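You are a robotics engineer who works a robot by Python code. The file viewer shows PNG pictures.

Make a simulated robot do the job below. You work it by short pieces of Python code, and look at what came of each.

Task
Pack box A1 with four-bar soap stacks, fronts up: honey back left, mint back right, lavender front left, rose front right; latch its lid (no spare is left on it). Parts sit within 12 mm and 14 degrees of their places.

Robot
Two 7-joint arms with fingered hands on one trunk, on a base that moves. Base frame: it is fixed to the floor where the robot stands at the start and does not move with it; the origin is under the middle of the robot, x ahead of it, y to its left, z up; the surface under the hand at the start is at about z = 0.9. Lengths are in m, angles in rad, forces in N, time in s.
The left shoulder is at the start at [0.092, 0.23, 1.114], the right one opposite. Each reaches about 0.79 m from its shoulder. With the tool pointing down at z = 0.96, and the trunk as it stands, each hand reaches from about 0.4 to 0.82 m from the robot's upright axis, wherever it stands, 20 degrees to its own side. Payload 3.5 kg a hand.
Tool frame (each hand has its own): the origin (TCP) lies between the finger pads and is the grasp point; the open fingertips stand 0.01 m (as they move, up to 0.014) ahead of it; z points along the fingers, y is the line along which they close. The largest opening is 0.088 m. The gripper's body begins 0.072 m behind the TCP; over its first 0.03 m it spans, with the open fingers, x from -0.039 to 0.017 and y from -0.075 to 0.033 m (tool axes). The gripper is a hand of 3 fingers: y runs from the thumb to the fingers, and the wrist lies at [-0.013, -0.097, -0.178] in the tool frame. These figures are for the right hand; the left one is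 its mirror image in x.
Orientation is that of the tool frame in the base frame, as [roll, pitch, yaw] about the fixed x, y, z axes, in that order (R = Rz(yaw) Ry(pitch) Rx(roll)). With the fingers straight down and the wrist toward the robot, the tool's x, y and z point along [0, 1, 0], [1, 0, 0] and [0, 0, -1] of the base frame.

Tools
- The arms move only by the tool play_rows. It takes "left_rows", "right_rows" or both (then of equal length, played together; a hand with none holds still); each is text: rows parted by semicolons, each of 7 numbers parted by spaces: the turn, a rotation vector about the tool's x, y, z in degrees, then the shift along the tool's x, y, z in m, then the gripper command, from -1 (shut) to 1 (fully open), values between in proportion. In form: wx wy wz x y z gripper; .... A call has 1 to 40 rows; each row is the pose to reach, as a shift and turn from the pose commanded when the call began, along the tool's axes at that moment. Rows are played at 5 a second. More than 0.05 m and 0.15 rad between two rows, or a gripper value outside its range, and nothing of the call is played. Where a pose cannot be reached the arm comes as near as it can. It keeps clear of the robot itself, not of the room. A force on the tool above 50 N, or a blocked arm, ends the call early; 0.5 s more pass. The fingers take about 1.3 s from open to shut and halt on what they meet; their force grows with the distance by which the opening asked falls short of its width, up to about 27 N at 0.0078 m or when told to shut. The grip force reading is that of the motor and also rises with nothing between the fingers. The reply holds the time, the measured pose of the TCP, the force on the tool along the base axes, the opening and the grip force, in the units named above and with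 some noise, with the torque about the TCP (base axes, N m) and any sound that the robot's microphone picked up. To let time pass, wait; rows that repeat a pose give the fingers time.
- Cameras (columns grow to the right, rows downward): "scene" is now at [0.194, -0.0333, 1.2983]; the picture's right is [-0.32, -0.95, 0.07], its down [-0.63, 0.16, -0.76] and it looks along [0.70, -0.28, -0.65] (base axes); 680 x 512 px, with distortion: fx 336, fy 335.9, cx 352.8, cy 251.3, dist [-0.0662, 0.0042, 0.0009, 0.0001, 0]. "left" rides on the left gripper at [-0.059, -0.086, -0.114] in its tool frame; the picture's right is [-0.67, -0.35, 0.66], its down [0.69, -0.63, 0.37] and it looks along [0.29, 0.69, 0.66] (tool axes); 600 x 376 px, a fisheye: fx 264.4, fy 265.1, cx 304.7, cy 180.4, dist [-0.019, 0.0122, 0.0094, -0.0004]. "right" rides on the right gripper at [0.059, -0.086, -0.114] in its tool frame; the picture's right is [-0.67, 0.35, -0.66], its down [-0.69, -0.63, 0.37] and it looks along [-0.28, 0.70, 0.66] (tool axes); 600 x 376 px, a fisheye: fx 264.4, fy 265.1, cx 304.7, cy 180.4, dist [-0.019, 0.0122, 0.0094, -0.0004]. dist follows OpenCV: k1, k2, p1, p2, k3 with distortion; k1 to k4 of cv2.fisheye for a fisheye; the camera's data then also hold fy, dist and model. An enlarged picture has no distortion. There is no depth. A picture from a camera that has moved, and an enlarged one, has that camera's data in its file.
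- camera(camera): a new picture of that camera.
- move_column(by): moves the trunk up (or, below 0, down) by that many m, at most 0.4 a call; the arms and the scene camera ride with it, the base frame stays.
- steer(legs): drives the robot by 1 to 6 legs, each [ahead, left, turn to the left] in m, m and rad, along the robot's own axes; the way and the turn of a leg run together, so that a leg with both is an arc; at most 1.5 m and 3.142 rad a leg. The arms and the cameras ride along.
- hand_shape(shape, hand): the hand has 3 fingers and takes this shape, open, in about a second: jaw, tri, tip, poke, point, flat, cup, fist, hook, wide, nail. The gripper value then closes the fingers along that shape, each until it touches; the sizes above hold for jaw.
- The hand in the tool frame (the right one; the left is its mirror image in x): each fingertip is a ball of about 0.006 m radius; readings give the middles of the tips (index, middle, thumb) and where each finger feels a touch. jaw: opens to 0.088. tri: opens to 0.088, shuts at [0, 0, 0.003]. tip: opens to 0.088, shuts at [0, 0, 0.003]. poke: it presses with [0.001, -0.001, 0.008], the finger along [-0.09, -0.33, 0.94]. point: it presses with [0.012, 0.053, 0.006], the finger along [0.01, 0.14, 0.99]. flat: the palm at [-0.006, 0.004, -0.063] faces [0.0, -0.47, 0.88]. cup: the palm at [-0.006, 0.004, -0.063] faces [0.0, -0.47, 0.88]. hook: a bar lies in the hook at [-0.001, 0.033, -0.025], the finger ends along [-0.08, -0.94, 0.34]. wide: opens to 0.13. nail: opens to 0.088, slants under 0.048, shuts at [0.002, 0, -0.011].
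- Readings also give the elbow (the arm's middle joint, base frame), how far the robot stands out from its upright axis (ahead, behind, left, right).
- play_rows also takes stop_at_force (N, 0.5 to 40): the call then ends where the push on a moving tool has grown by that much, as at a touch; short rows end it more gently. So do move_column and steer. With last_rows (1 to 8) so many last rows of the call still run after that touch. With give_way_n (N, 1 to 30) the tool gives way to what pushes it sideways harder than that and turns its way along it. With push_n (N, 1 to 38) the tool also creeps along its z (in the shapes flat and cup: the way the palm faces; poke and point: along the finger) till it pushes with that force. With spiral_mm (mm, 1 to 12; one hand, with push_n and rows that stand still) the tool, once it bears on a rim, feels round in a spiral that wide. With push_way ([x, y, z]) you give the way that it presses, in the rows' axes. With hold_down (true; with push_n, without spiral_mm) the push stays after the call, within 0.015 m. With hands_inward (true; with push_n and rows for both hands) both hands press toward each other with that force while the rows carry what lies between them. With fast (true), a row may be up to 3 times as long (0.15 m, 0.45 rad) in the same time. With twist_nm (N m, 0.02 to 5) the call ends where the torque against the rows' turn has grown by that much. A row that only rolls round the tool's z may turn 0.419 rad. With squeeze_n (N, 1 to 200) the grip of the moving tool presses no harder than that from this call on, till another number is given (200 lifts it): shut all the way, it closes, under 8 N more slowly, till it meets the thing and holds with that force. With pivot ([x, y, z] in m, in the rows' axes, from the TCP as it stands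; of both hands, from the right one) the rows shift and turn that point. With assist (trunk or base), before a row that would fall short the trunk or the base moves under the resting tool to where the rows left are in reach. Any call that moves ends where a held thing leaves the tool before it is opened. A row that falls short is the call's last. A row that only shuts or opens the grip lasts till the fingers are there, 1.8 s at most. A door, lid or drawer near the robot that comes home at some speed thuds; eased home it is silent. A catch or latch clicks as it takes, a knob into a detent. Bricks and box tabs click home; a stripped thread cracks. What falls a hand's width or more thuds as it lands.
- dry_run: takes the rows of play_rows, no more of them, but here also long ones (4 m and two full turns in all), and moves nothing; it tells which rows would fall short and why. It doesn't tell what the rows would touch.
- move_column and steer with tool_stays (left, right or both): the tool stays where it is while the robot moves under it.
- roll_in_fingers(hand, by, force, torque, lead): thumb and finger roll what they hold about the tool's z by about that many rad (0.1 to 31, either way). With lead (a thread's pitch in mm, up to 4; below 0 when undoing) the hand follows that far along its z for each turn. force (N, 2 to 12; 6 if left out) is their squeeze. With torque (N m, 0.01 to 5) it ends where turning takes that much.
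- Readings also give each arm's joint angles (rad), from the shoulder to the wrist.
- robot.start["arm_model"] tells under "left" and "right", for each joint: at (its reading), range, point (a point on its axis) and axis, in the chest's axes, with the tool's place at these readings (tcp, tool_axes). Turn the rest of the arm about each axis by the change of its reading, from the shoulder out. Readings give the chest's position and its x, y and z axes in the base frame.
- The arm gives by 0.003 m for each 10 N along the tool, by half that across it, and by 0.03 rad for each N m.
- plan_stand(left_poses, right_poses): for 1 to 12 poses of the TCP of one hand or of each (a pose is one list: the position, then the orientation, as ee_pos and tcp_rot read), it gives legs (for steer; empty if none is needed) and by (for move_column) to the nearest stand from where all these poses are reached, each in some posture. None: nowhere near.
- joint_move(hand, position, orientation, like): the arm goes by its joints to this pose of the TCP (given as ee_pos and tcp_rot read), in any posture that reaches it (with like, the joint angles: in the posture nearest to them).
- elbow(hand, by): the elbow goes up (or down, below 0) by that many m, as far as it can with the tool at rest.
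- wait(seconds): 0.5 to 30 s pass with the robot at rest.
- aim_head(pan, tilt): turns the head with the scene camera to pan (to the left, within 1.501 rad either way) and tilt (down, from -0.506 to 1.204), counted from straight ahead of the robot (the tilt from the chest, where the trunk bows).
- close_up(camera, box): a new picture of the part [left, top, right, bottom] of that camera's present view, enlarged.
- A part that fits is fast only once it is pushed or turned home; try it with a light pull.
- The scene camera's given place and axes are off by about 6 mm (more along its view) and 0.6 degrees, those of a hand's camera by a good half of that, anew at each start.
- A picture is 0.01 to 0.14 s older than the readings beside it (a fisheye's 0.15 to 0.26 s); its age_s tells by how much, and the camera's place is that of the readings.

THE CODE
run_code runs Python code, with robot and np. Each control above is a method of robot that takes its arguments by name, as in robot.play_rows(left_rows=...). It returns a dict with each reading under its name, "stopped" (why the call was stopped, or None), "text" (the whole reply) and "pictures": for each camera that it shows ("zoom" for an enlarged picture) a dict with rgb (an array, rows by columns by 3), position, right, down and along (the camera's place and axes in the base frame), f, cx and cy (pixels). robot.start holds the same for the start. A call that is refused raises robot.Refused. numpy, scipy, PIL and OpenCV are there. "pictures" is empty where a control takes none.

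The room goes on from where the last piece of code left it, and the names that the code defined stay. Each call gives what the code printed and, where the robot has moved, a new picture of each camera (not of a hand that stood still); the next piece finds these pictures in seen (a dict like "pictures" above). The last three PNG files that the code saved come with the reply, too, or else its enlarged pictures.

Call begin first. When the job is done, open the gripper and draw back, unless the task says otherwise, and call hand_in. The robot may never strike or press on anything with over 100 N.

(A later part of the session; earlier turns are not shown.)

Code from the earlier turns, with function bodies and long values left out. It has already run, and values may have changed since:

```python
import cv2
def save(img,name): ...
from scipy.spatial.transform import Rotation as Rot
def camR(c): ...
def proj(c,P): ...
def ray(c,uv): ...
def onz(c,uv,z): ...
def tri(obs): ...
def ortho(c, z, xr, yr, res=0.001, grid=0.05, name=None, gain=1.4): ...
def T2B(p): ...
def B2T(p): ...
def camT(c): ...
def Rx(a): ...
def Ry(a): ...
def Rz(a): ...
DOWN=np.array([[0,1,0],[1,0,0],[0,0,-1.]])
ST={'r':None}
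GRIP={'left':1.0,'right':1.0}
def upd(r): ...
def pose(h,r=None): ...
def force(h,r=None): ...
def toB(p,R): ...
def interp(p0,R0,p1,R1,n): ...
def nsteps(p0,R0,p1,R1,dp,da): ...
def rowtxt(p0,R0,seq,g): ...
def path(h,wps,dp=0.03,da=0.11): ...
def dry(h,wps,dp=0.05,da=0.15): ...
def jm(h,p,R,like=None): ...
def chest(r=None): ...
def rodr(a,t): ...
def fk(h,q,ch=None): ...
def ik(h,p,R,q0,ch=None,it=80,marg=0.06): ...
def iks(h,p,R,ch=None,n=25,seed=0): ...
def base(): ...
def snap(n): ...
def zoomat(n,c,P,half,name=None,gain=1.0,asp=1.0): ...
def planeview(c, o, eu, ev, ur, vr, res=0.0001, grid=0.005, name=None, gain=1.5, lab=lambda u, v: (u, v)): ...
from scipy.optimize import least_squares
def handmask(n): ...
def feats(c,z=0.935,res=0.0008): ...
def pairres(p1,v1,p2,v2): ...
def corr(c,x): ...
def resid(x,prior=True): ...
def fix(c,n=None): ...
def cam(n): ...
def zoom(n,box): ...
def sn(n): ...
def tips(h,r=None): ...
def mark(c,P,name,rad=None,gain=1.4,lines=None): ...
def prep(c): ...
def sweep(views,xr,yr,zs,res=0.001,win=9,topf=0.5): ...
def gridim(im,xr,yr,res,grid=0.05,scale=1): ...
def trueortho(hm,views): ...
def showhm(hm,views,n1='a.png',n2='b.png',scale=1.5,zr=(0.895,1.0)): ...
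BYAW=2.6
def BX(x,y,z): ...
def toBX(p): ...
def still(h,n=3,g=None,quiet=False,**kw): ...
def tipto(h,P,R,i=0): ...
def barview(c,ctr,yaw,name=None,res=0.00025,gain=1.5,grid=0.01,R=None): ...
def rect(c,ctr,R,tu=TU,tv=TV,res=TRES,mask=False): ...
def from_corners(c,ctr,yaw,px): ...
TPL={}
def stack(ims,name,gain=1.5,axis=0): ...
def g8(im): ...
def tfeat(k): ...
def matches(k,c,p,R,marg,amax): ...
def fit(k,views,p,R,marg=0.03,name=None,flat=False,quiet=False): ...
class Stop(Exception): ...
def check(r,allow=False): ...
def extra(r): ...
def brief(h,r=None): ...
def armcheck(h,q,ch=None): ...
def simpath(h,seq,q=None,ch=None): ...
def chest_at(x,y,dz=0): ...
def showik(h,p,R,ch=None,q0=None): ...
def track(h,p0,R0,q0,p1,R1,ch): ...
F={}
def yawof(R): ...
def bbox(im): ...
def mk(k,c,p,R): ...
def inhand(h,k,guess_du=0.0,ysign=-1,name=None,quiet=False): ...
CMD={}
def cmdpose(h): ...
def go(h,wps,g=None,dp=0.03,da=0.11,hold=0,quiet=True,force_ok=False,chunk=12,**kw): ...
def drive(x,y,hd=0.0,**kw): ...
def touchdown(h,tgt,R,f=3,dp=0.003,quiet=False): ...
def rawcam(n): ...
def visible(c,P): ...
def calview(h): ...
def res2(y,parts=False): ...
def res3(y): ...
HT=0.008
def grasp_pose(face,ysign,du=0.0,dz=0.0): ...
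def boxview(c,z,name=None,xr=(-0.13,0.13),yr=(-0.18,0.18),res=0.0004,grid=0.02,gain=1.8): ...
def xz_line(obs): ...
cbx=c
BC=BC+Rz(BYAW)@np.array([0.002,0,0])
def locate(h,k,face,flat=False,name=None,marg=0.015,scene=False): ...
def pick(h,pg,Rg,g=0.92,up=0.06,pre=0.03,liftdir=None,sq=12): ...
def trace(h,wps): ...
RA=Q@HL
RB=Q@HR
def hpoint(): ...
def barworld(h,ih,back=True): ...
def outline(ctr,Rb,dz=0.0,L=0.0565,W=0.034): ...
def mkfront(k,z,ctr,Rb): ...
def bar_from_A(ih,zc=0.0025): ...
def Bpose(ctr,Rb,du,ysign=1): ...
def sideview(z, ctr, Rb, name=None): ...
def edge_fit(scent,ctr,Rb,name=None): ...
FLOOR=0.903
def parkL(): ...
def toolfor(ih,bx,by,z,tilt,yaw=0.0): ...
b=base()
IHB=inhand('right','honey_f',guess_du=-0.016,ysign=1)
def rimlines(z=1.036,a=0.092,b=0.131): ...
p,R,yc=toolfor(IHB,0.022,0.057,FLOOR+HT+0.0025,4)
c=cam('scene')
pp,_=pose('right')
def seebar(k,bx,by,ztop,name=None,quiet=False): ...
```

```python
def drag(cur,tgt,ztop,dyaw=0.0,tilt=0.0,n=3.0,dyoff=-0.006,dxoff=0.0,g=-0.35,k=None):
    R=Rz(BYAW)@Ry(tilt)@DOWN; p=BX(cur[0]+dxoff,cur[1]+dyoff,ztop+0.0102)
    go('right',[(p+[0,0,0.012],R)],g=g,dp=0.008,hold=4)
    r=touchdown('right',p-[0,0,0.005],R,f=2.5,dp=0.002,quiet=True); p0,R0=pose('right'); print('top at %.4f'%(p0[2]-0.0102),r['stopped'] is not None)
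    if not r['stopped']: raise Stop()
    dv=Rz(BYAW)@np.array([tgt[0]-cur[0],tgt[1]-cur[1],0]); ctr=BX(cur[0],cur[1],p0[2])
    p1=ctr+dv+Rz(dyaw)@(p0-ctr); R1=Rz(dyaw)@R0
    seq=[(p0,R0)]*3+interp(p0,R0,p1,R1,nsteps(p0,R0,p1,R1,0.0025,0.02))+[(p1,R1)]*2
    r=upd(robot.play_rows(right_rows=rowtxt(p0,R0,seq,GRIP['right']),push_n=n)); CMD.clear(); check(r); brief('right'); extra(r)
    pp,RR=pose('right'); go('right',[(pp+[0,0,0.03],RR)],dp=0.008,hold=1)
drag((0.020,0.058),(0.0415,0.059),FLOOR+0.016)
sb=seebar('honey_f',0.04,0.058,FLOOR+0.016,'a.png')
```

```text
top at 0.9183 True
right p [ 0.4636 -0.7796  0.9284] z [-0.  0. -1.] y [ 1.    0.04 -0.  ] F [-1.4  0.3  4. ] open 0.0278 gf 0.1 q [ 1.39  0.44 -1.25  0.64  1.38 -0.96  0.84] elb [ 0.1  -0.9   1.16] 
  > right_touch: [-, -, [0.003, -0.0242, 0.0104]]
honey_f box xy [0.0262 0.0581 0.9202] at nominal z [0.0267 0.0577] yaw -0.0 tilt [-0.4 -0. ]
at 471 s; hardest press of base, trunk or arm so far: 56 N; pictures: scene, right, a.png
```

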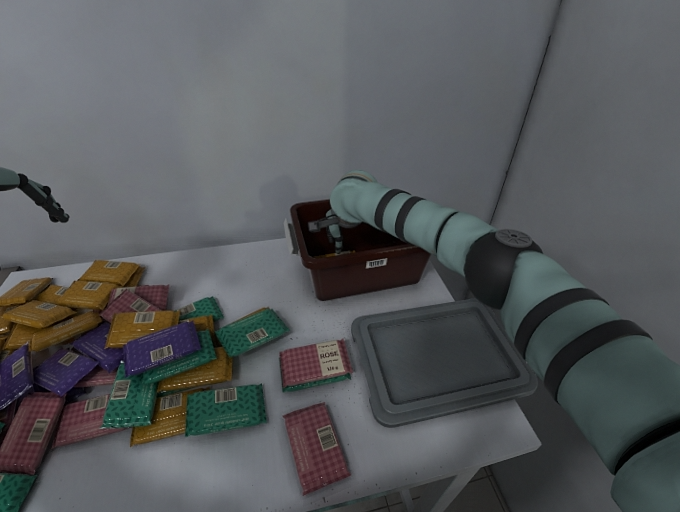

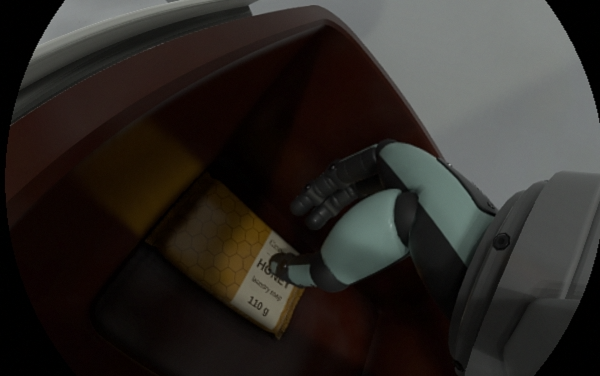

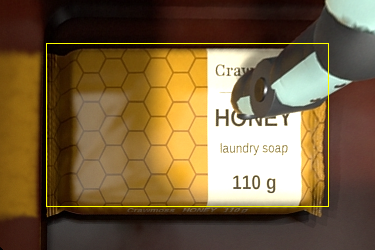

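```python
def rimpts(a=0.1047,b=0.144,r=0.026):
    P=[];N=[]
    for s in (1,-1):
        for y in np.arange(-b+r,b-r,0.005): P.append((s*a,y)); N.append((s,0))
        for x in np.arange(-a+r,a-r,0.003):
            if abs(x)>0.066: P.append((x,s*b)); N.append((0,s))
        for t in (1,-1):
            for an in np.radians(np.arange(5,90,6)):
                n=(s*np.cos(an),t*np.sin(an)); P.append((s*(a-r)+r*n[0],t*(b-r)+r*n[1])); N.append(n)
    return np.array(P),np.array(N)
def boxfit(cs,apply=True,free=False,name=None,rng=0.014):
    global BC,BYAW
    P,N=rimpts(); ts=np.arange(-rng,rng,0.0002); rows=[]; shown=[]
    for c in cs:
        g=c['rgb'].astype(np.float32)[...,1]; g=np.log(g+10); red=c['rgb'][...,0].astype(np.float32)/(c['rgb'][...,1]+3.0)
        Q=P[:,None,:]+N[:,None,:]*ts[None,:,None]; W=BC+np.concatenate([Q,np.full(Q.shape[:2]+(1,),1.035)],-1)@Rz(BYAW).T
        uv=proj(c,W).astype(np.float32); pr=cv2.remap(g,uv[...,0],uv[...,1],cv2.INTER_LINEAR); lin=np.exp(pr); rd=cv2.remap(red,uv[...,0],uv[...,1],cv2.INTER_LINEAR)
        m=cv2.remap(prep(c)[1],uv[...,0],uv[...,1],cv2.INTER_NEAREST).min(1)>0
        cp=toBX(c['position'])[:2]; gr=cv2.GaussianBlur(np.gradient(lin,axis=1),(15,1),2.5)
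        for i in np.where(m)[0]:
            if (cp-P[i])@N[i]>0.005: continue
            j=gr[i].argmax()
            if j<15 or j>len(ts)-16: continue
            if pr[i,j+12]-pr[i,j-12]>0.5 and rd[i,j-12]>1.1 and rd[i,j+12]<1.15: rows.append((P[i,0],P[i,1],N[i,0],N[i,1],ts[j])); shown.append(W[i,j])
    A=np.array(rows)
    def f(x):
        e=A[:,2]*(x[0]-x[2]*A[:,1])+A[:,3]*(x[1]+x[2]*A[:,0])-A[:,4]
        if free: e=e+np.abs(A[:,2])*x[3]+np.abs(A[:,3])*x[4]
        return np.r_[e/0.0005,x[:2]/0.01,x[2]/0.05,x[3:]/0.005]
    s=least_squares(f,np.zeros(5),loss='soft_l1',x_scale=0.001); s=least_squares(f,s.x,loss='cauchy',x_scale=0.001)
    print('box shift',s.x[:2],'yaw %.2f'%np.degrees(s.x[2]),s.x[3:] if free else '','n',len(A),'nx+-',(A[:,2]>0.7).sum(),(A[:,2]<-0.7).sum(),'ny+-',(A[:,3]>0.7).sum(),(A[:,3]<-0.7).sum(),'med %.2f mm'%(np.median(np.abs(s.fun[:len(A)]))*0.5))
    if name: mark(cs[0],np.array(shown),name,rad=0.0005,gain=1.8)
    if apply: BC=BC+Rz(BYAW)@np.r_[s.x[:2],0]; BYAW=BYAW+np.degrees(s.x[2]); print('BC',BC,'BYAW %.2f'%BYAW)
    return s.x
boxfit([fix(cbx)],apply=False,free=True)
pp,RR=pose('right'); go('right',[([pp[0]-0.01,pp[1]-0.01,1.08],RR)],dp=0.02)
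LOOK=(BX(-0.02,-0.085,1.13),Rz(BYAW)@Ry(15)@DOWN)
go('right',[LOOK],hold=1); c=cam('right')
boxfit([c],apply=False,free=True); boxfit([c],name='a.png')
sb=seebar('honey_f',0.02,0.058,FLOOR+0.016)
```

```text
box shift [ 0.0009 -0.0008] yaw -0.37 [0.0011 0.0002] n 55 nx+- 38 11 ny+- 0 6 med 0.08 mm
box shift [ 0.0069 -0.    ] yaw -0.94 [ 0.001  -0.0011] n 106 nx+- 47 47 ny+- 12 0 med 0.12 mm
box shift [ 0.006  -0.0001] yaw -1.04  n 106 nx+- 47 47 ny+- 12 0 med 0.37 mm
BC [ 0.4315 -0.834   0.    ] BYAW 1.56
honey_f box xy [0.0204 0.0583 0.9227] at nominal z [0.0215 0.0592] yaw 0.7 tilt [0.1 0.6]
at 479 s; hardest press of base, trunk or arm so far: 56 N; pictures: scene, right, a.png
```

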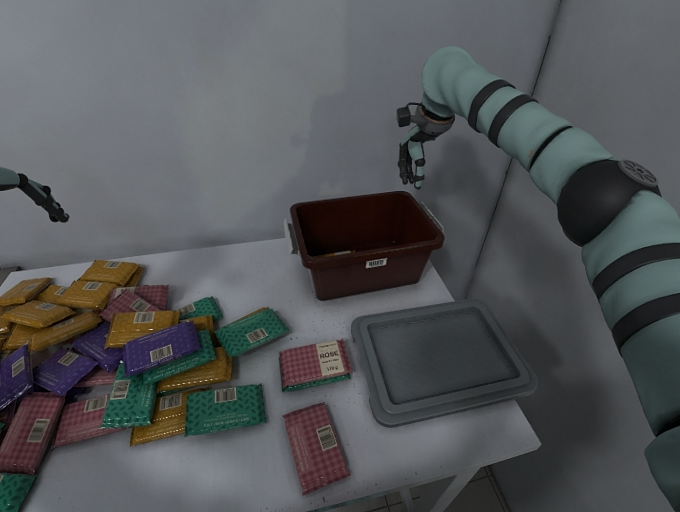

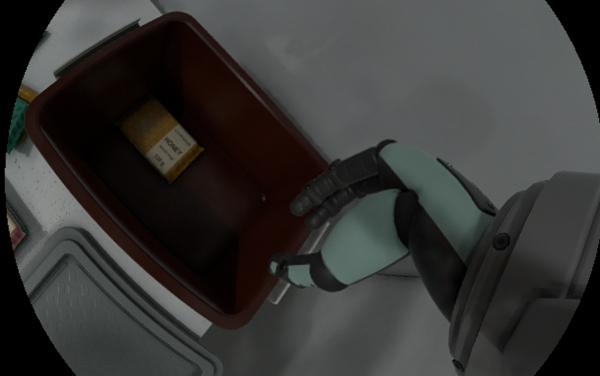

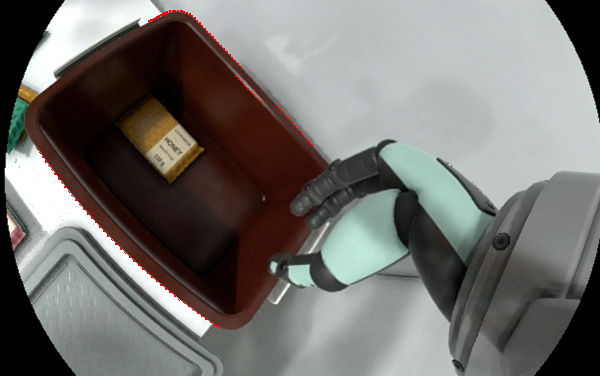

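```python
def boxpick(k,bx,by,ztop,du=-0.012,tilt=4,yaw=0.0):
    R=Rz(BYAW+yaw)@Ry(tilt)@DOWN; p=BX(bx,by,ztop-HT+0.003+0.0395*abs(np.sin(np.radians(tilt))))+R[:,0]*du
    go('right',[([p[0],p[1],1.07],R)],g=0.75); go('right',[(p+[0,0,0.035],R)],dp=0.02,hold=1)
    r=go('right',[(p,R)],dp=0.004,stop_at_force=3)
    if pose('right')[0][2]-p[2]>0.004: brief('right'); extra(r); raise Stop()
    still('right',3,g=-1,squeeze_n=16)
    go('right',[(p+[0,0,0.03],R)],dp=0.006,hold=1)
    return inhand('right',k,guess_du=du,ysign=1)
IHB=boxpick('honey_f',0.0205,0.0587,FLOOR+0.016)
p,R,yc=toolfor(IHB,0.015,-0.052,FLOOR+HT+0.0025,4)
go('right',[(p+[0,0,0.03],R)],dp=0.015,hold=1)
touchdown('right',p-[0,0,0.004],R,f=3,dp=0.003)
pp,_=pose('right'); go('right',[(pp+[0,0,0.001],R)],g=0.75,hold=3)
go('right',[(pp+[0,0,0.03],R)],dp=0.006); sb=seebar('honey_f',0.015,-0.052,FLOOR+0.016)
go('right',[([pp[0],pp[1],1.08],R)],dp=0.02)
def parkR():
    b=base(); go('right',[([b[0]+0.55,b[1]-0.22,1.20],DOWN)],g=1.0)
parkR()
upd(robot.aim_head(pan=0.45,tilt=0.75))
c=cam('scene'); z=zoomat('scene',c,[0.26,-0.40,0.95],110,'a.png',1.6,asp=1.33)
```

```text
right p [ 0.4503 -0.7853  0.917 ] z [-0.07 -0.   -1.  ] y [ 1.    0.03 -0.07] F [0.7 0.4 1.1] open 0.0631 gf 16.0 q [ 1.36  0.46 -1.22  0.67  1.4  -1.04  0.86] elb [ 0.1  -0.9   1.16] 
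  > right_touch: [[0.0053, 0.0357, 0.004], [-0.0081, 0.035, 0.0025], [-0.0002, -0.0346, 0.0034]]
left p [ 0.249  -0.369   1.2001] z [ 0. -0. -1.] y [ 0.94 -0.34  0.  ] F [-0.3 -0.2  0.1] open 0.0812 gf 0.1 q [ 1.69  1.51 -1.22  1.87  2.05 -1.35  0.83] elb [-0.06 -0.15  1.32] STOP stopped in row 6 (right hand): the held thing left the tool; the commanded pose is now the
right p [ 0.4494 -0.7873  0.9373] z [-0.07 -0.01 -1.  ] y [ 1.    0.03 -0.07] F [-0.5  0.7 -0.2] open 0.0116 gf 0.0 q [ 1.4   0.5  -1.26  0.74  1.45 -1.08  0.9 ] elb [ 0.1  -0.92  1.17] STOP stopped in row 6 (right hand): the held thing left the tool; the commanded pose is now the
Traceback (most recent call last):
  File "code73", line 10, in <module>
    IHB=boxpick('honey_f',0.0205,0.0587,FLOOR+0.016)
  File "code73", line 8, in boxpick
    go('right',[(p+[0,0,0.03],R)],dp=0.006,hold=1)
    ~~^^^^^^^^^^^^^^^^^^^^^^^^^^^^^^^^^^^^^^^^^^^^
  File "code45", line 23, in go
    r=upd(robot.play_rows(**rows,**kw)); CMD.pop(h,None); check(r,allow='stop_at_force' in kw)
                                                          ~~~~~^^^^^^^^^^^^^^^^^^^^^^^^^^^^^^^
  File "code38", line 8, in check
    extra(r); raise Stop()
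              ^^^^^^^^^^^^
Stop
at 493 s; hardest press of base, trunk or arm so far: 56 N; pictures: scene, right
```

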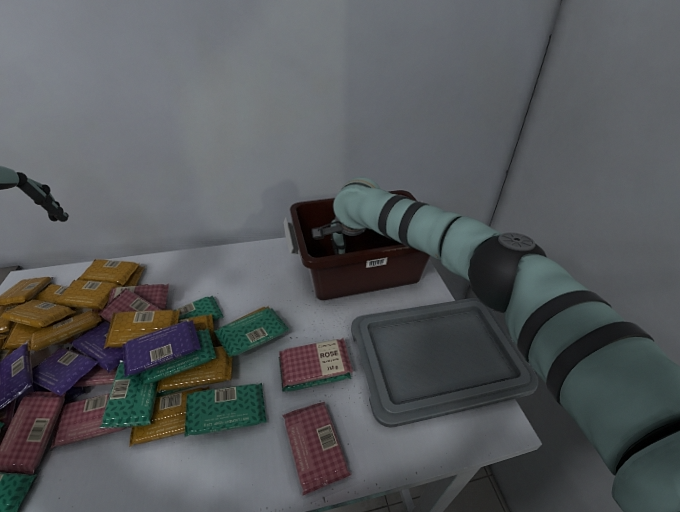

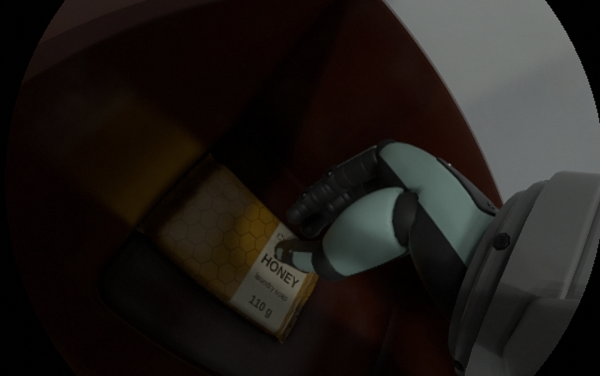

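```python
pp,R=pose('right'); go('right',[(pp+[0,0,0.02],R)],g=0.3,hold=3)
sb=seebar('honey_f',0.02,0.058,FLOOR+0.016,'a.png')
```

```text
honey_f box xy [-0.0011  0.0587  0.9217] at nominal z [-0.0001  0.0579] yaw -1.5 tilt [-0.3  0.1]
at 497 s; hardest press of base, trunk or arm so far: 56 N; pictures: scene, right, a.png
```

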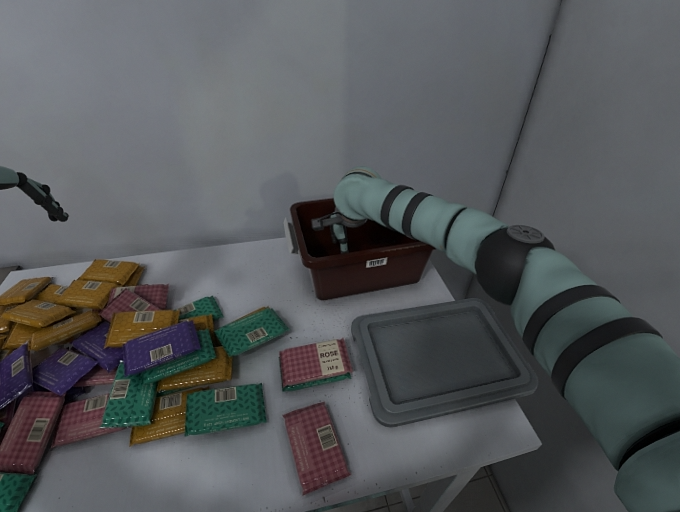

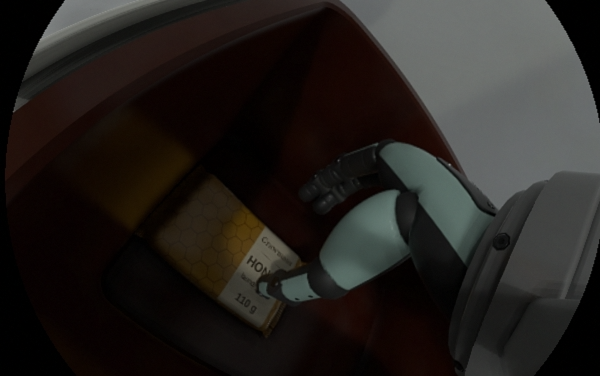

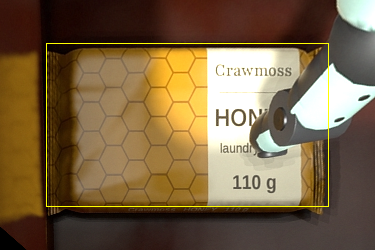

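```python
R4=Rz(BYAW-1)@Ry(4)@DOWN; R0_=Rz(BYAW)@DOWN
pp,R=pose('right')
go('right',[(BX(0.002,0.050,0.945),R4)],g=0.78,hold=3)
r=go('right',[(BX(0.002,0.050,FLOOR+0.0137),R4)],dp=0.003,stop_at_force=2.5,quiet=False); print(toBX(tips('right')))
if pose('right')[0][2]<FLOOR+0.016:
    r=go('right',[(BX(0.012,0.050,FLOOR+0.0125),Rz(BYAW)@Ry(2)@DOWN),(BX(0.021,0.048,FLOOR+0.011),R0_)],dp=0.002,stop_at_force=2.5,quiet=False); print(toBX(tips('right')))
    sb=seebar('honey_f',0.015,0.058,FLOOR+0.016)
```

```text
right p [ 0.4328 -0.7833  0.9158] z [-0.07 -0.   -1.  ] y [ 1.    0.01 -0.07] F [0.3 0.  0.2] open 0.0788 gf 0.1 q [ 1.35  0.54 -1.28  0.87  1.37 -1.08  1.03] elb [ 0.09 -0.93  1.16] 
[[ 0.0473  0.0544  0.9091]
 [ 0.0473  0.0409  0.9092]
 [-0.0432  0.0511  0.9161]]
right p [ 0.4529 -0.7855  0.9135] z [-0. -0. -1.] y [ 1.    0.03 -0.  ] F [-0.6  0.3 -0.3] open 0.0788 gf 0.0 q [ 1.35  0.51 -1.27  0.78  1.31 -0.97  0.96] elb [ 0.1  -0.92  1.15] 
  > right_touch: [-, [-0.0088, 0.0577, -0.0087], -]
[[ 0.0677  0.0523  0.91  ]
 [ 0.0679  0.0388  0.9101]
 [-0.023   0.0476  0.9105]]
honey_f box xy [0.0156 0.0591 0.92  ] at nominal z [0.0163 0.0586] yaw 2.8 tilt [-0.3  0.1]
at 507 s; hardest press of base, trunk or arm so far: 56 N; pictures: scene, right, 577_zoom.png
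```

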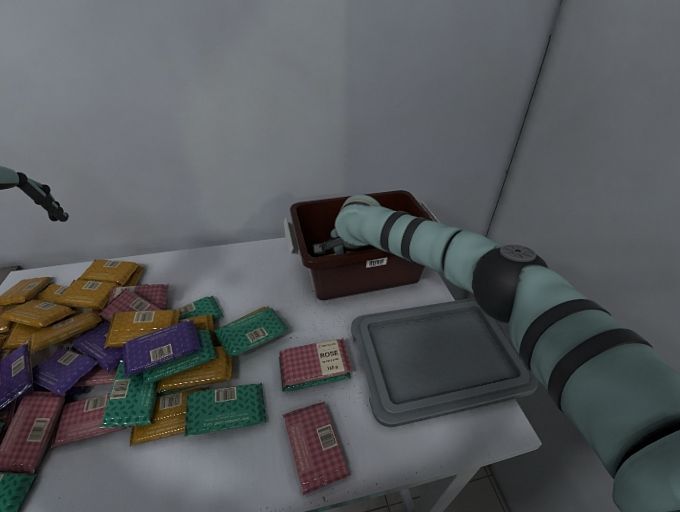

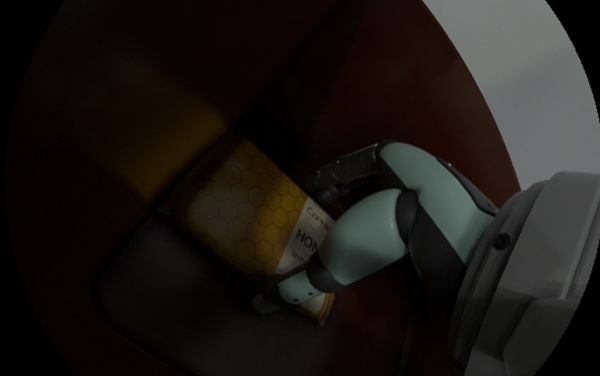

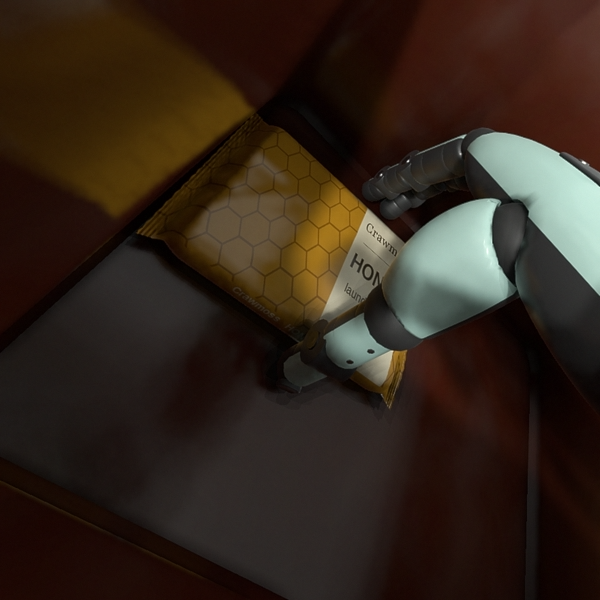

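```python
go('right',[(BX(0.019,0.047,FLOOR+0.0108),R0_)],hold=1)
still('right',3,g=-1,squeeze_n=16)
pp,_=pose('right'); go('right',[(pp+[0,0,0.03],R0_)],dp=0.006,hold=1)
IHB=inhand('right','honey_f',guess_du=-0.012,ysign=1)
p,R,yc=toolfor(IHB,0.020,-0.052,FLOOR+HT,0)
go('right',[(p+[0,0,0.03],R)],dp=0.015,hold=1)
touchdown('right',p-[0,0,0.004],R,f=3,dp=0.003)
pp,_=pose('right'); go('right',[(pp+[0,0,0.001],R)],g=0.72,hold=3)
go('right',[(pp+[0,0,0.03],R)],dp=0.006); sb=seebar('honey_f',0.02,-0.052,FLOOR+0.016); PARK=sb
go('right',[([pp[0],pp[1],1.08],R)],dp=0.02)
def lookbox(apply=True,name=None):
    go('right',[(BX(-0.02,-0.085,1.13),Rz(BYAW)@Ry(15)@DOWN)],hold=1); c=cam('right'); boxfit([c],apply=apply,name=name); return c
_rim=rimpts
def rimpts(): return _rim(0.1057,0.1432,0.026)
c=lookbox()
def parkR():
    b=base(); go('right',[([b[0]+0.55,b[1]-0.22,1.20],DOWN)],g=1.0)
parkR()
upd(robot.aim_head(pan=0.45,tilt=0.75))
c=cam('scene'); z=zoomat('scene',c,[0.26,-0.40,0.95],110,'a.png',1.6,asp=1.33)
```

```text
right p [ 0.4491 -0.7857  0.9141] z [ 0.  0. -1.] y [1.   0.03 0.  ] F [-0.3 -1.  -0.3] open 0.0666 gf 15.9 q [ 1.35  0.52 -1.27  0.81  1.3  -0.98  0.98] elb [ 0.1  -0.93  1.16] 
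  > right_touch: [[0.0057, 0.0348, 0.0028], [-0.0094, 0.035, 0.0036], [-0.0001, -0.034, 0.0034]]
in hand: centre [ 0.0113 -0.0019  0.0015] rot err deg [-0.3 -1.7 -2.8]
right p [ 0.4524 -0.8975  0.9133] z [ 0.    0.03 -1.  ] y [ 1.   -0.03  0.  ] F [-0.5 -1.5  0.3] open 0.0662 gf 16.2 q [ 1.26  0.71 -1.2   0.82  1.4  -0.9   0.78] elb [ 0.08 -0.98  1.16] STOP stopped in row 12 (right hand): the force on the tool changed by as much as was asked; the
  > right_touch: [[0.0058, 0.0346, 0.0036], [-0.0088, 0.0356, 0.0034], [0.0007, -0.0339, 0.0034]]
honey_f box xy [ 0.0192 -0.0518  0.9198] at nominal z [ 0.0197 -0.0521] yaw -0.6 tilt [-0.3  0.1]
box shift [ 0.0018 -0.0005] yaw 0.13  n 92 nx+- 28 50 ny+- 14 0 med 0.28 mm
BC [ 0.4334 -0.8344  0.    ] BYAW 1.70
at 537 s; hardest press of base, trunk or arm so far: 56 N; pictures: scene, right, a.png
```

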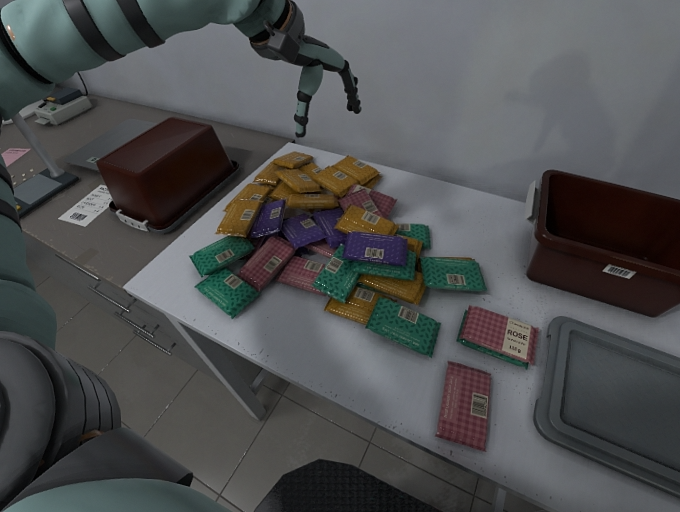

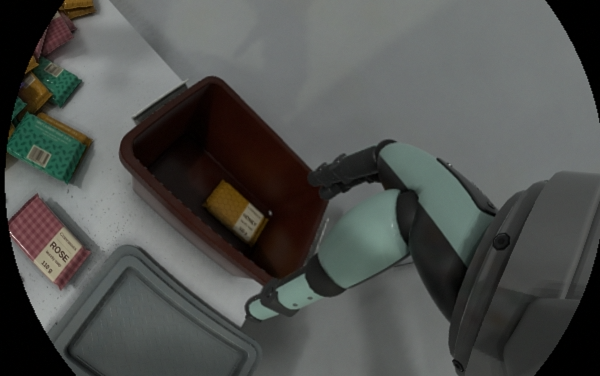

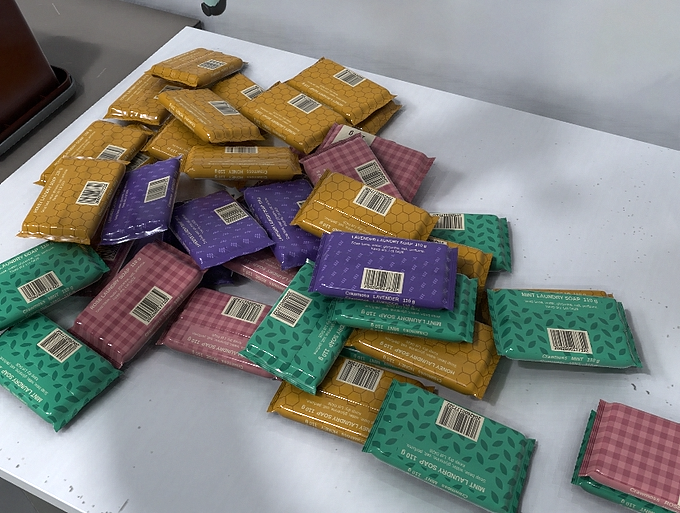

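```python
go('left',[([0.24,-0.40,1.12],Rz(-40)@Ry(10)@DOWN)],g=0.92,hold=1)
P=np.array([0.255,-0.445,0.968]); cs=cam('scene'); cl=cam('left')
vs=[zoomat('scene',cs,P,55),zoomat('left',cl,P,85)]
f=fit('mint_b',vs,P,Rz(-75),marg=0.02); f2=fit('honey_b',vs,P,Rz(-75),marg=0.02)
b0=bbox(TPL['mint_b']); print(b0)
pL=mk('lavender_b',vs[0],*f)
F['L1']=fit('lavender_b',vs,pL,f[1],name='a.png')
for s in (-1,1):
    pg,Rg=grasp_pose(F['L1'],s,du=-0.019); print(s,pg,Rg[:,1]); print(trace('left',[([0.24,-0.42,1.1],Rz(-90*(s<0))@DOWN),(pg+[0,0,0.08],Rg),(pg,Rg)]))
```

```text
mint_b face [ 0.2559 -0.443   0.9677] yaw -74.2 n [ 0.008 -0.034  0.999] matches [130, 211] rms mm 0.09
honey_b face [ 0.2555 -0.4427  0.9678] yaw -73.4 n [-0.004 -0.029  1.   ] matches [208, 260] rms mm 0.06
(np.float64(0.0001250000000000001), np.float64(-0.0075), np.float64(0.03325), np.float64(0.0235))
lavender_b [ 0.0001 -0.0075  0.0328  0.0235]
lavender_b [ 0.     -0.0075  0.033   0.0235]
lavender_b face [ 0.2557 -0.4431  0.9679] yaw -74.4 n [ 0.009 -0.03   1.   ] matches [1328, 786] rms mm 0.03
-1 [ 0.2505 -0.4246  0.9635] [-0.9631 -0.2692  0.0003]
end [ 1.31  0.65 -1.1   0.95  2.84 -2.55 -1.24] q6max -1.34 q5 2.20..2.84 q7 -1.37..0.31 e 0.062 elb [ 0.08 -0.3   1.16]
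1 [ 0.2608 -0.4612  0.9623] [ 0.9631  0.2692 -0.0003]
end [ 1.51  0.98 -1.59  1.93  1.3  -1.55  2.18] q6max -1.29 q5 1.30..2.01 q7 0.70..2.18 e 0.000 elb [ 0.06 -0.23  1.24]
at 541 s; hardest press of base, trunk or arm so far: 56 N; pictures: scene, left, a.png
```

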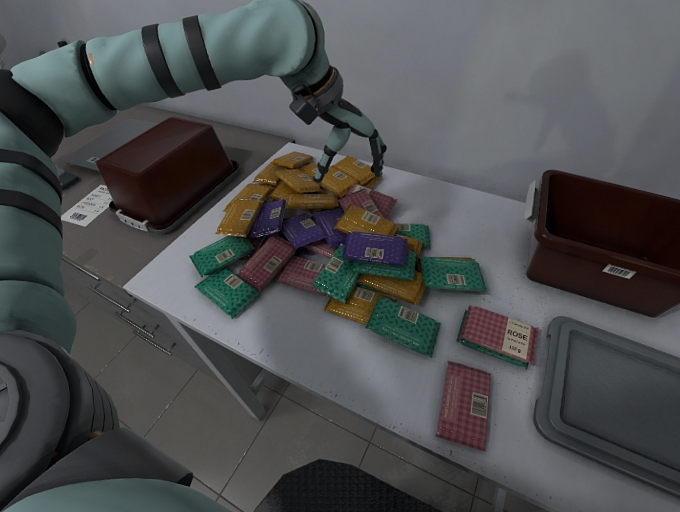

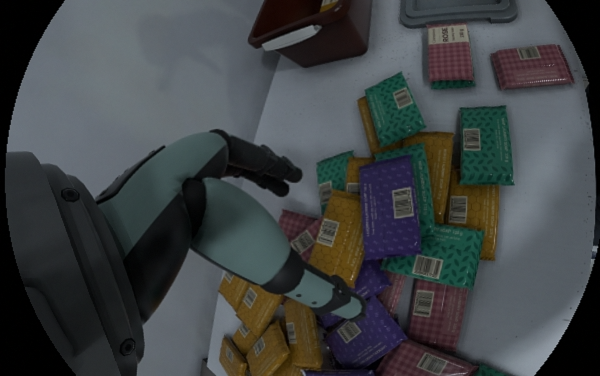

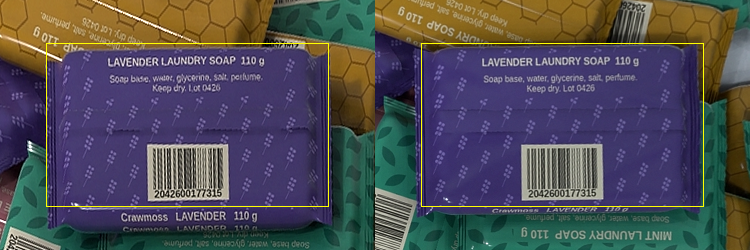

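```python
pg,Rg=grasp_pose(F['L1'],-1,du=-0.019)
for bx_,by_ in ((-0.25,-0.45),(-0.25,-0.35),(-0.21,-0.42),(-0.21,-0.32)):
    ch=chest_at(bx_,by_); q=np.array([1.6,0.5,-1.4,1.2,2.4,-1.5,-1.0]); out=[]
    for dz in (0.0,0.08):
        q,e=ik('left',pg+[0,0,dz],Rg,q,ch); out.append((q.round(2),round(e,3),fk('left',q,ch)[2][3].round(2)))
    print(bx_,by_,out)
```

```text
-0.25 -0.45 [(array([ 1.54,  0.08, -1.15,  0.35,  2.8 , -2.48, -1.29]), 0.0, array([ 0.09, -0.29,  1.18])), (array([ 1.7 , -0.01, -0.84,  0.09,  2.8 , -2.8 , -1.09]), 0.017, array([ 0.08, -0.33,  1.23]))]
-0.25 -0.35 [(array([ 1.6 , -0.06, -1.24,  0.34,  2.78, -2.26, -1.33]), 0.054, array([ 0.08, -0.24,  1.18])), (array([ 1.69, -0.11, -0.6 ,  0.25,  2.52, -2.66, -1.  ]), 0.03, array([ 0.07, -0.25,  1.22]))]
-0.21 -0.42 [(array([ 1.5 ,  0.22, -1.28,  0.8 ,  2.8 , -2.21, -1.2 ]), 0.0, array([ 0.14, -0.22,  1.18])), (array([ 1.46,  0.22, -0.87,  0.93,  2.8 , -2.57, -0.75]), 0.017, array([ 0.14, -0.21,  1.17]))]
-0.21 -0.32 [(array([ 1.64, -0.2 , -1.24,  0.2 ,  2.8 , -2.26, -1.33]), 0.019, array([ 0.09, -0.25,  1.18])), (array([ 1.76, -0.17, -0.94,  0.19,  2.8 , -2.53, -1.06]), 0.014, array([ 0.1 , -0.25,  1.23]))]
at 541 s; hardest press of base, trunk or arm so far: 56 N; pictures: none, as the robot has not moved
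```

```python
def pick(h,pg,Rg,g=0.92,up=0.06,pre=0.03,liftdir=None,sq=14):
    go(h,[(pg-Rg[:,2]*pre,Rg)],g=g,hold=1)
    r=go(h,[(pg,Rg)],dp=0.005,stop_at_force=2.5)
    miss=(pg-pose(h)[0])@Rg[:,2]
    if r['stopped']: print('touch on the way in, short by %.4f'%miss); extra(r)
    if miss>0.0025:
        if r['stopped']: brief(h); raise Stop()
        go(h,[(pg,Rg)],dp=0.002,stop_at_force=2.5)
    r=still(h,3,g=-1,squeeze_n=sq,quiet=True); check(r); brief(h); extra(r)
    if not 0.0625<r[h+'_opening']<0.074: raise Stop()
    d_=np.array([0,0,1.]) if liftdir is None else np.asarray(liftdir)
    r=go(h,[(pose(h)[0]+d_*up,Rg)],dp=0.008,hold=1); print('lifted: opening',r[h+'_opening'],force(h).round(1))
    if not 0.0615<r[h+'_opening']<0.074: raise Stop()
pg,Rg=grasp_pose(F['L1'],+1,du=0.0,dz=-0.001)
go('left',[(pg+[0,0,0.09],Rg)],hold=1)
pick('left',pg,Rg)
IH=inhand('left','lavender_b',ysign=+1)
go('left',[([0.18,-0.47,1.10],Rz(-50)@DOWN)])
drive(-0.33,-0.47)
SP=np.array([0.065,-0.52,0.911])
print(trace('left',[(SP+[0,0,0.1],Rz(-110)@DOWN),(SP+[0,0,0.05],Rz(-155)@DOWN),(SP,Rz(-155)@DOWN)]))
print(trace('left',[(SP+[0,0,0.1],Rz(-110)@DOWN),(SP+[0,0,0.05],Rz(-165)@DOWN),(SP,Rz(-165)@DOWN)]))
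```

```text
left p [ 0.2566 -0.4424  0.961 ] z [-0.    0.03 -1.  ] y [0.96 0.27 0.  ] F [ 0.4 -0.   0.1] open 0.0668 gf 13.9 q [ 1.49  1.05 -1.58  1.99  1.27 -1.52  2.17] elb [ 0.04 -0.22  1.24] 
  > left_touch: [[-0.0044, 0.0349, 0.0044], [0.0095, 0.034, 0.0026], [0.0, -0.0352, 0.0023]]
lifted: opening 0.0672 [ 0.5  0.8 -2.3]
in hand: centre [0.0029 0.0001 0.0008] rot err deg [ 0.  -0.6  0.8]
base [-0.3306 -0.4709  0.0183] None [0.607, 0.264, 0.554, 0.506]
  > left_touch: [[-0.0055, 0.0337, 0.0038], [0.0093, 0.0341, 0.0036], [0.0002, -0.0345, 0.0025]]
end [ 1.37  0.24 -1.29  1.12  2.52 -1.78 -1.11] q6max -1.00 q5 1.94..2.61 q7 -1.11..0.41 e 0.000 elb [ 0.01 -0.25  1.13]
end [ 1.4   0.18 -1.3   1.03  2.58 -1.93 -1.2 ] q6max -1.00 q5 1.94..2.69 q7 -1.20..0.41 e 0.000 elb [ 0.01 -0.27  1.14]
at 554 s; hardest press of base, trunk or arm so far: 56 N; pictures: scene, right, left, 624_zoom.png
```

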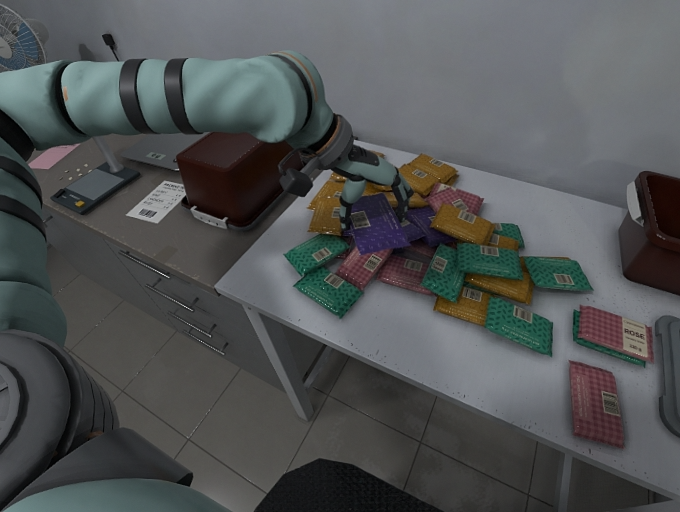

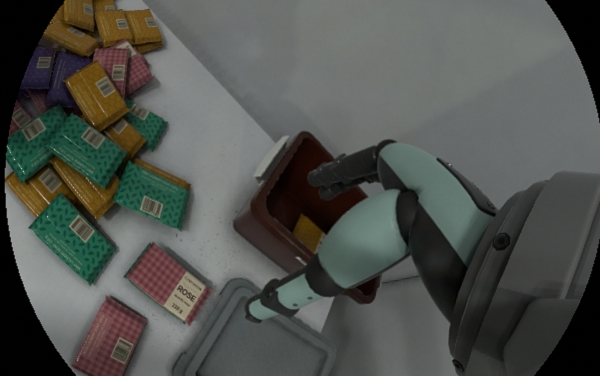

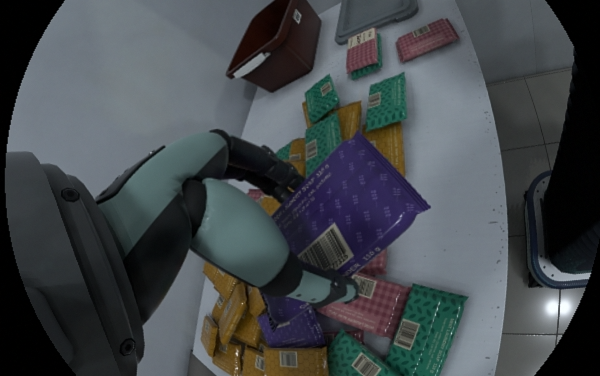

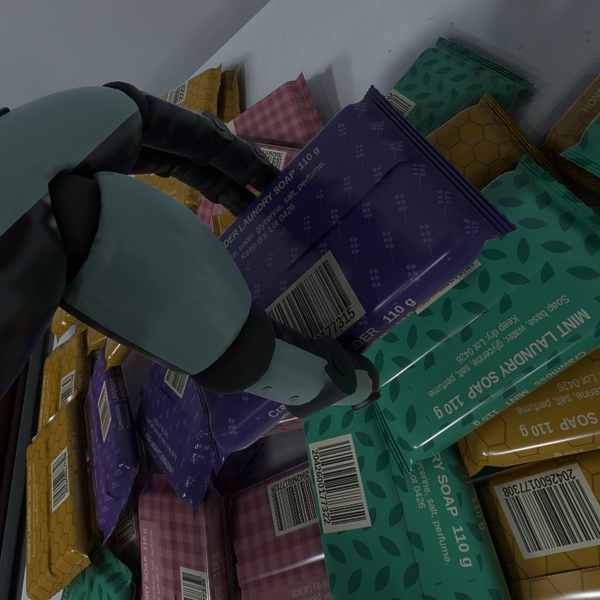

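```python
SP=np.array([0.045,-0.515,0.911]); Rs=Rz(-168)@DOWN
go('left',[(SP+[0.02,0,0.12],Rz(-110)@DOWN),(SP+[0,0,0.06],Rs),(SP+[0,0,0.015],Rs)],hold=1)
touchdown('left',SP-[0,0,0.004],Rs,f=2.5)
still('left',4,g=0.85,quiet=True)
go('left',[(SP+[0,0,0.05],Rs)],dp=0.01)
go('left',[(SP+[0.02,0,0.13],Rz(-110)@DOWN),([0.13,-0.42,1.12],Rz(-40)@DOWN)])
drive(-0.40,-0.66)
face=(SP+[0,0,0.005],Rz(102))
pg,Rg=grasp_pose(face,-1,du=-0.019)
go('left',[(pg+[0,0,0.16],Rg),(pg-Rg[:,2]*0.07-Rg[:,0]*0.02,Rg)],g=0.92,hold=1,quiet=False)
upd(robot.aim_head(pan=0.0,tilt=0.55))
f=locate('left','lavender_b',face,flat=True,scene=True)
pg,Rg=grasp_pose((np.r_[f[0][:2],0.916],Rz(yawof(f[1]))),-1,du=-0.019)
pick('left',pg,Rg,sq=18)
IH=inhand('left','lavender_b',guess_du=-0.019,name='a.png')
```

```text
left p [ 0.0431 -0.5141  0.912 ] z [-0.  0. -1.] y [-0.98 -0.21  0.  ] F [ 0.6 -0.3  0. ] open 0.0659 gf 13.5 q [ 1.36  0.24 -1.28  1.21  2.54 -1.92 -1.15] elb [ 0.01 -0.25  1.13] STOP stopped in row 7 (left hand): the force on the tool changed by as much as was asked; the c
  > left_touch: [[-0.0049, 0.0342, 0.0041], [0.0093, 0.0342, 0.0051], [0.001, -0.0347, 0.0029]]
base [-0.3957 -0.6531  0.0213] None [0.607, 0.243, 0.446, 0.512]
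left p [ 0.0543 -0.5519  0.9783] z [-0.   -0.01 -1.  ] y [ 0.98  0.21 -0.  ] F [ 0.3 -0.1  0.1] open 0.0798 gf 0.1 q [ 1.74  0.83 -1.76  2.1   1.38 -1.57  2.48] elb [-0.08 -0.3   1.28] 
lavender_b face [ 0.0453 -0.5159  0.9161] yaw 101.2 n [-0.016  0.001  1.   ] matches [342, 418] rms mm 0.16
touch on the way in, short by -0.0007
  > left_touch: [-, [0.0081, 0.0513, 0.0099], -]
left p [ 0.0475 -0.5337  0.9103] z [ 0.    0.01 -1.  ] y [0.98 0.19 0.  ] F [1.2 0.3 0.4] open 0.0635 gf 18.7 q [ 1.6   0.8  -1.84  2.08  1.17 -1.53  2.52] elb [-0.07 -0.3   1.24] 
  > left_touch: [[-0.0052, 0.0364, 0.0032], [0.0096, 0.0367, 0.004], [0.0, -0.0328, 0.0036]]
lifted: opening 0.0627 [ 0.2 -0.4 -0.3]
in hand: centre [0.0195 0.0013 0.0009] rot err deg [-0.1 -2.1  0.5]
at 585 s; hardest press of base, trunk or arm so far: 56 N; pictures: scene, right, left, a.png
```

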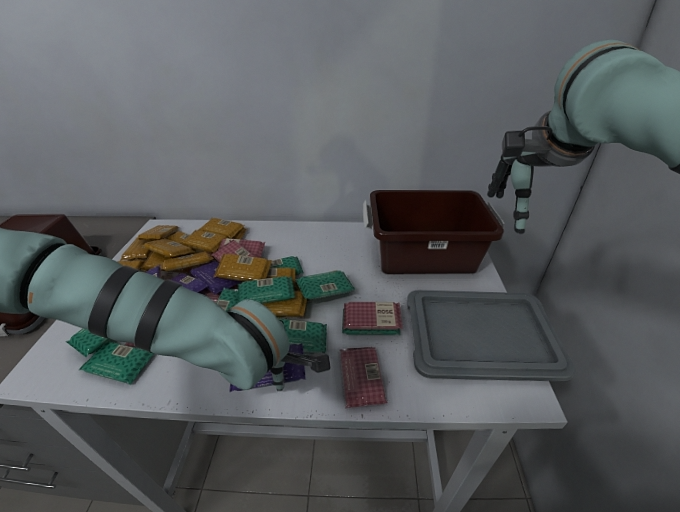

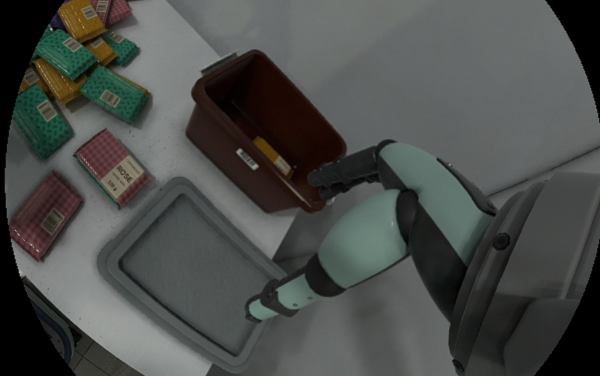

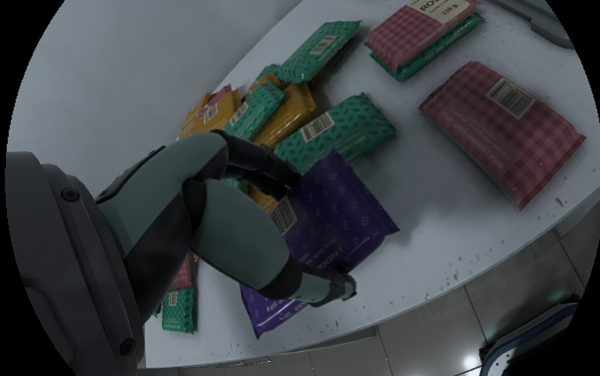

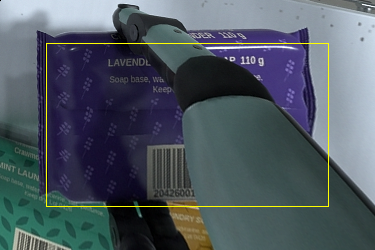

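```python
import re,ast
def touches(h,r=None):
    r=r or ST['r']
    for l in r['text'].split('\n'):
        if l.startswith(h+'_touch:'): return ast.literal_eval(re.sub(r'(?<=[\[ ])-(?=[,\]])','None',l.split(':',1)[1].strip()))
    return [None]*3
def held(h):
    t=touches(h); ft=np.array(ST['r'][h+'_fingertips']); w=ft[:2,1].mean()-ft[2,1]
    return t[2] is not None and (t[0] is not None or t[1] is not None) and 0.073<w<0.081
def handover(scent,s,via=None,ysign=-1,duA=0.019,sq=16):
    H=hpoint(); upd(robot.aim_head(pan=0.0,tilt=0.55))
    go('right',[(H+[0,-0.13,0],RB)],g=1.0)
    p,R=pose('left'); go('left',[([p[0],p[1],max(p[2],1.07)],R)]+(via or [])+[(H,RA)],hold=1)
    if not held('left'): brief('left'); extra(ST['r']); raise Stop()
    ih=inhand('left',scent+'_b',guess_du=s*duA,ysign=ysign)
    ctr,Rb=bar_from_A(ih)
    e=edge_fit(scent,ctr,Rb,'e.png'); ctr=e[0]
    if scent+'_f' not in TPL:
        go('right',[(H+[0,-0.11,0]-RB[:,0]*(0.06 if s<0 else 0.025),RB)],hold=1)
        c=cam('right'); mkfront(scent+'_f',zoomat('right',c,ctr,110),ctr,Rb); save(np.clip(TPL[scent+'_f']*1.5,0,255),'t.png')
    duB=s*(0.036-abs(ih[0][0]))
    pB,RBg=Bpose(ctr,Rb,duB,ysign=-ysign)
    go('right',[(pB-RBg[:,2]*0.06,RBg),(pB-RBg[:,2]*0.025,RBg)],hold=1)
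    r=go('right',[(pB,RBg)],dp=0.005,stop_at_force=3)
    if r['stopped']: brief('right'); extra(r); raise Stop()
    for i in range(2):
        er=RBg.T@(pose('right')[0]-pB)
        if abs(er[2])<0.0012 and abs(er[1])<0.002: break
        CMD.clear(); go('right',[(pB,RBg)],hold=1)
    print('B err',er.round(4),'duB %.4f'%duB)
    r=still('right',3,g=-1,squeeze_n=sq,quiet=True); check(r)
    if not held('right'): brief('right'); extra(r); raise Stop()
    still('left',4,g=1.0,quiet=True)
    p,R=pose('left'); go('left',[(p-R[:,2]*0.03,R)],dp=0.008); go('left',[(p-R[:,2]*0.12,R)])
    ihb=inhand('right',scent+'_f',guess_du=duB,ysign=-ysign); print('touch',touches('right'))
    if not held('right'): raise Stop()
    parkL(); b=base(); go('right',[([b[0]+0.55,b[1]-0.17,1.20],Rz(BYAW)@DOWN)])
    return ihb
IHB=handover('lavender',-1)
```

```text
in hand: centre [ 0.0194  0.0014 -0.0008] rot err deg [ 0.2 -1.8  0.4]
edge fit [-0.0014 -0.0193] 61
rose_f face [ 0.1111 -0.6633  1.2571] yaw -177.2 n [ 0.025 -0.999  0.024] matches [155] rms mm 0.03
front shift [ 0.0006 -0.0014  0.    ]
B err [0.0007 0.0004 0.0001] duB -0.0166
in hand: centre [ 0.0143 -0.0019  0.0038] rot err deg [ 0.4  0.1 -1. ]
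touch [[0.0049, 0.0366, 0.0034], [-0.0094, 0.0364, 0.0027], [-0.001, -0.0326, 0.0017]]
at 623 s; hardest press of base, trunk or arm so far: 56 N; pictures: scene, right, left, e.png, t.png
```

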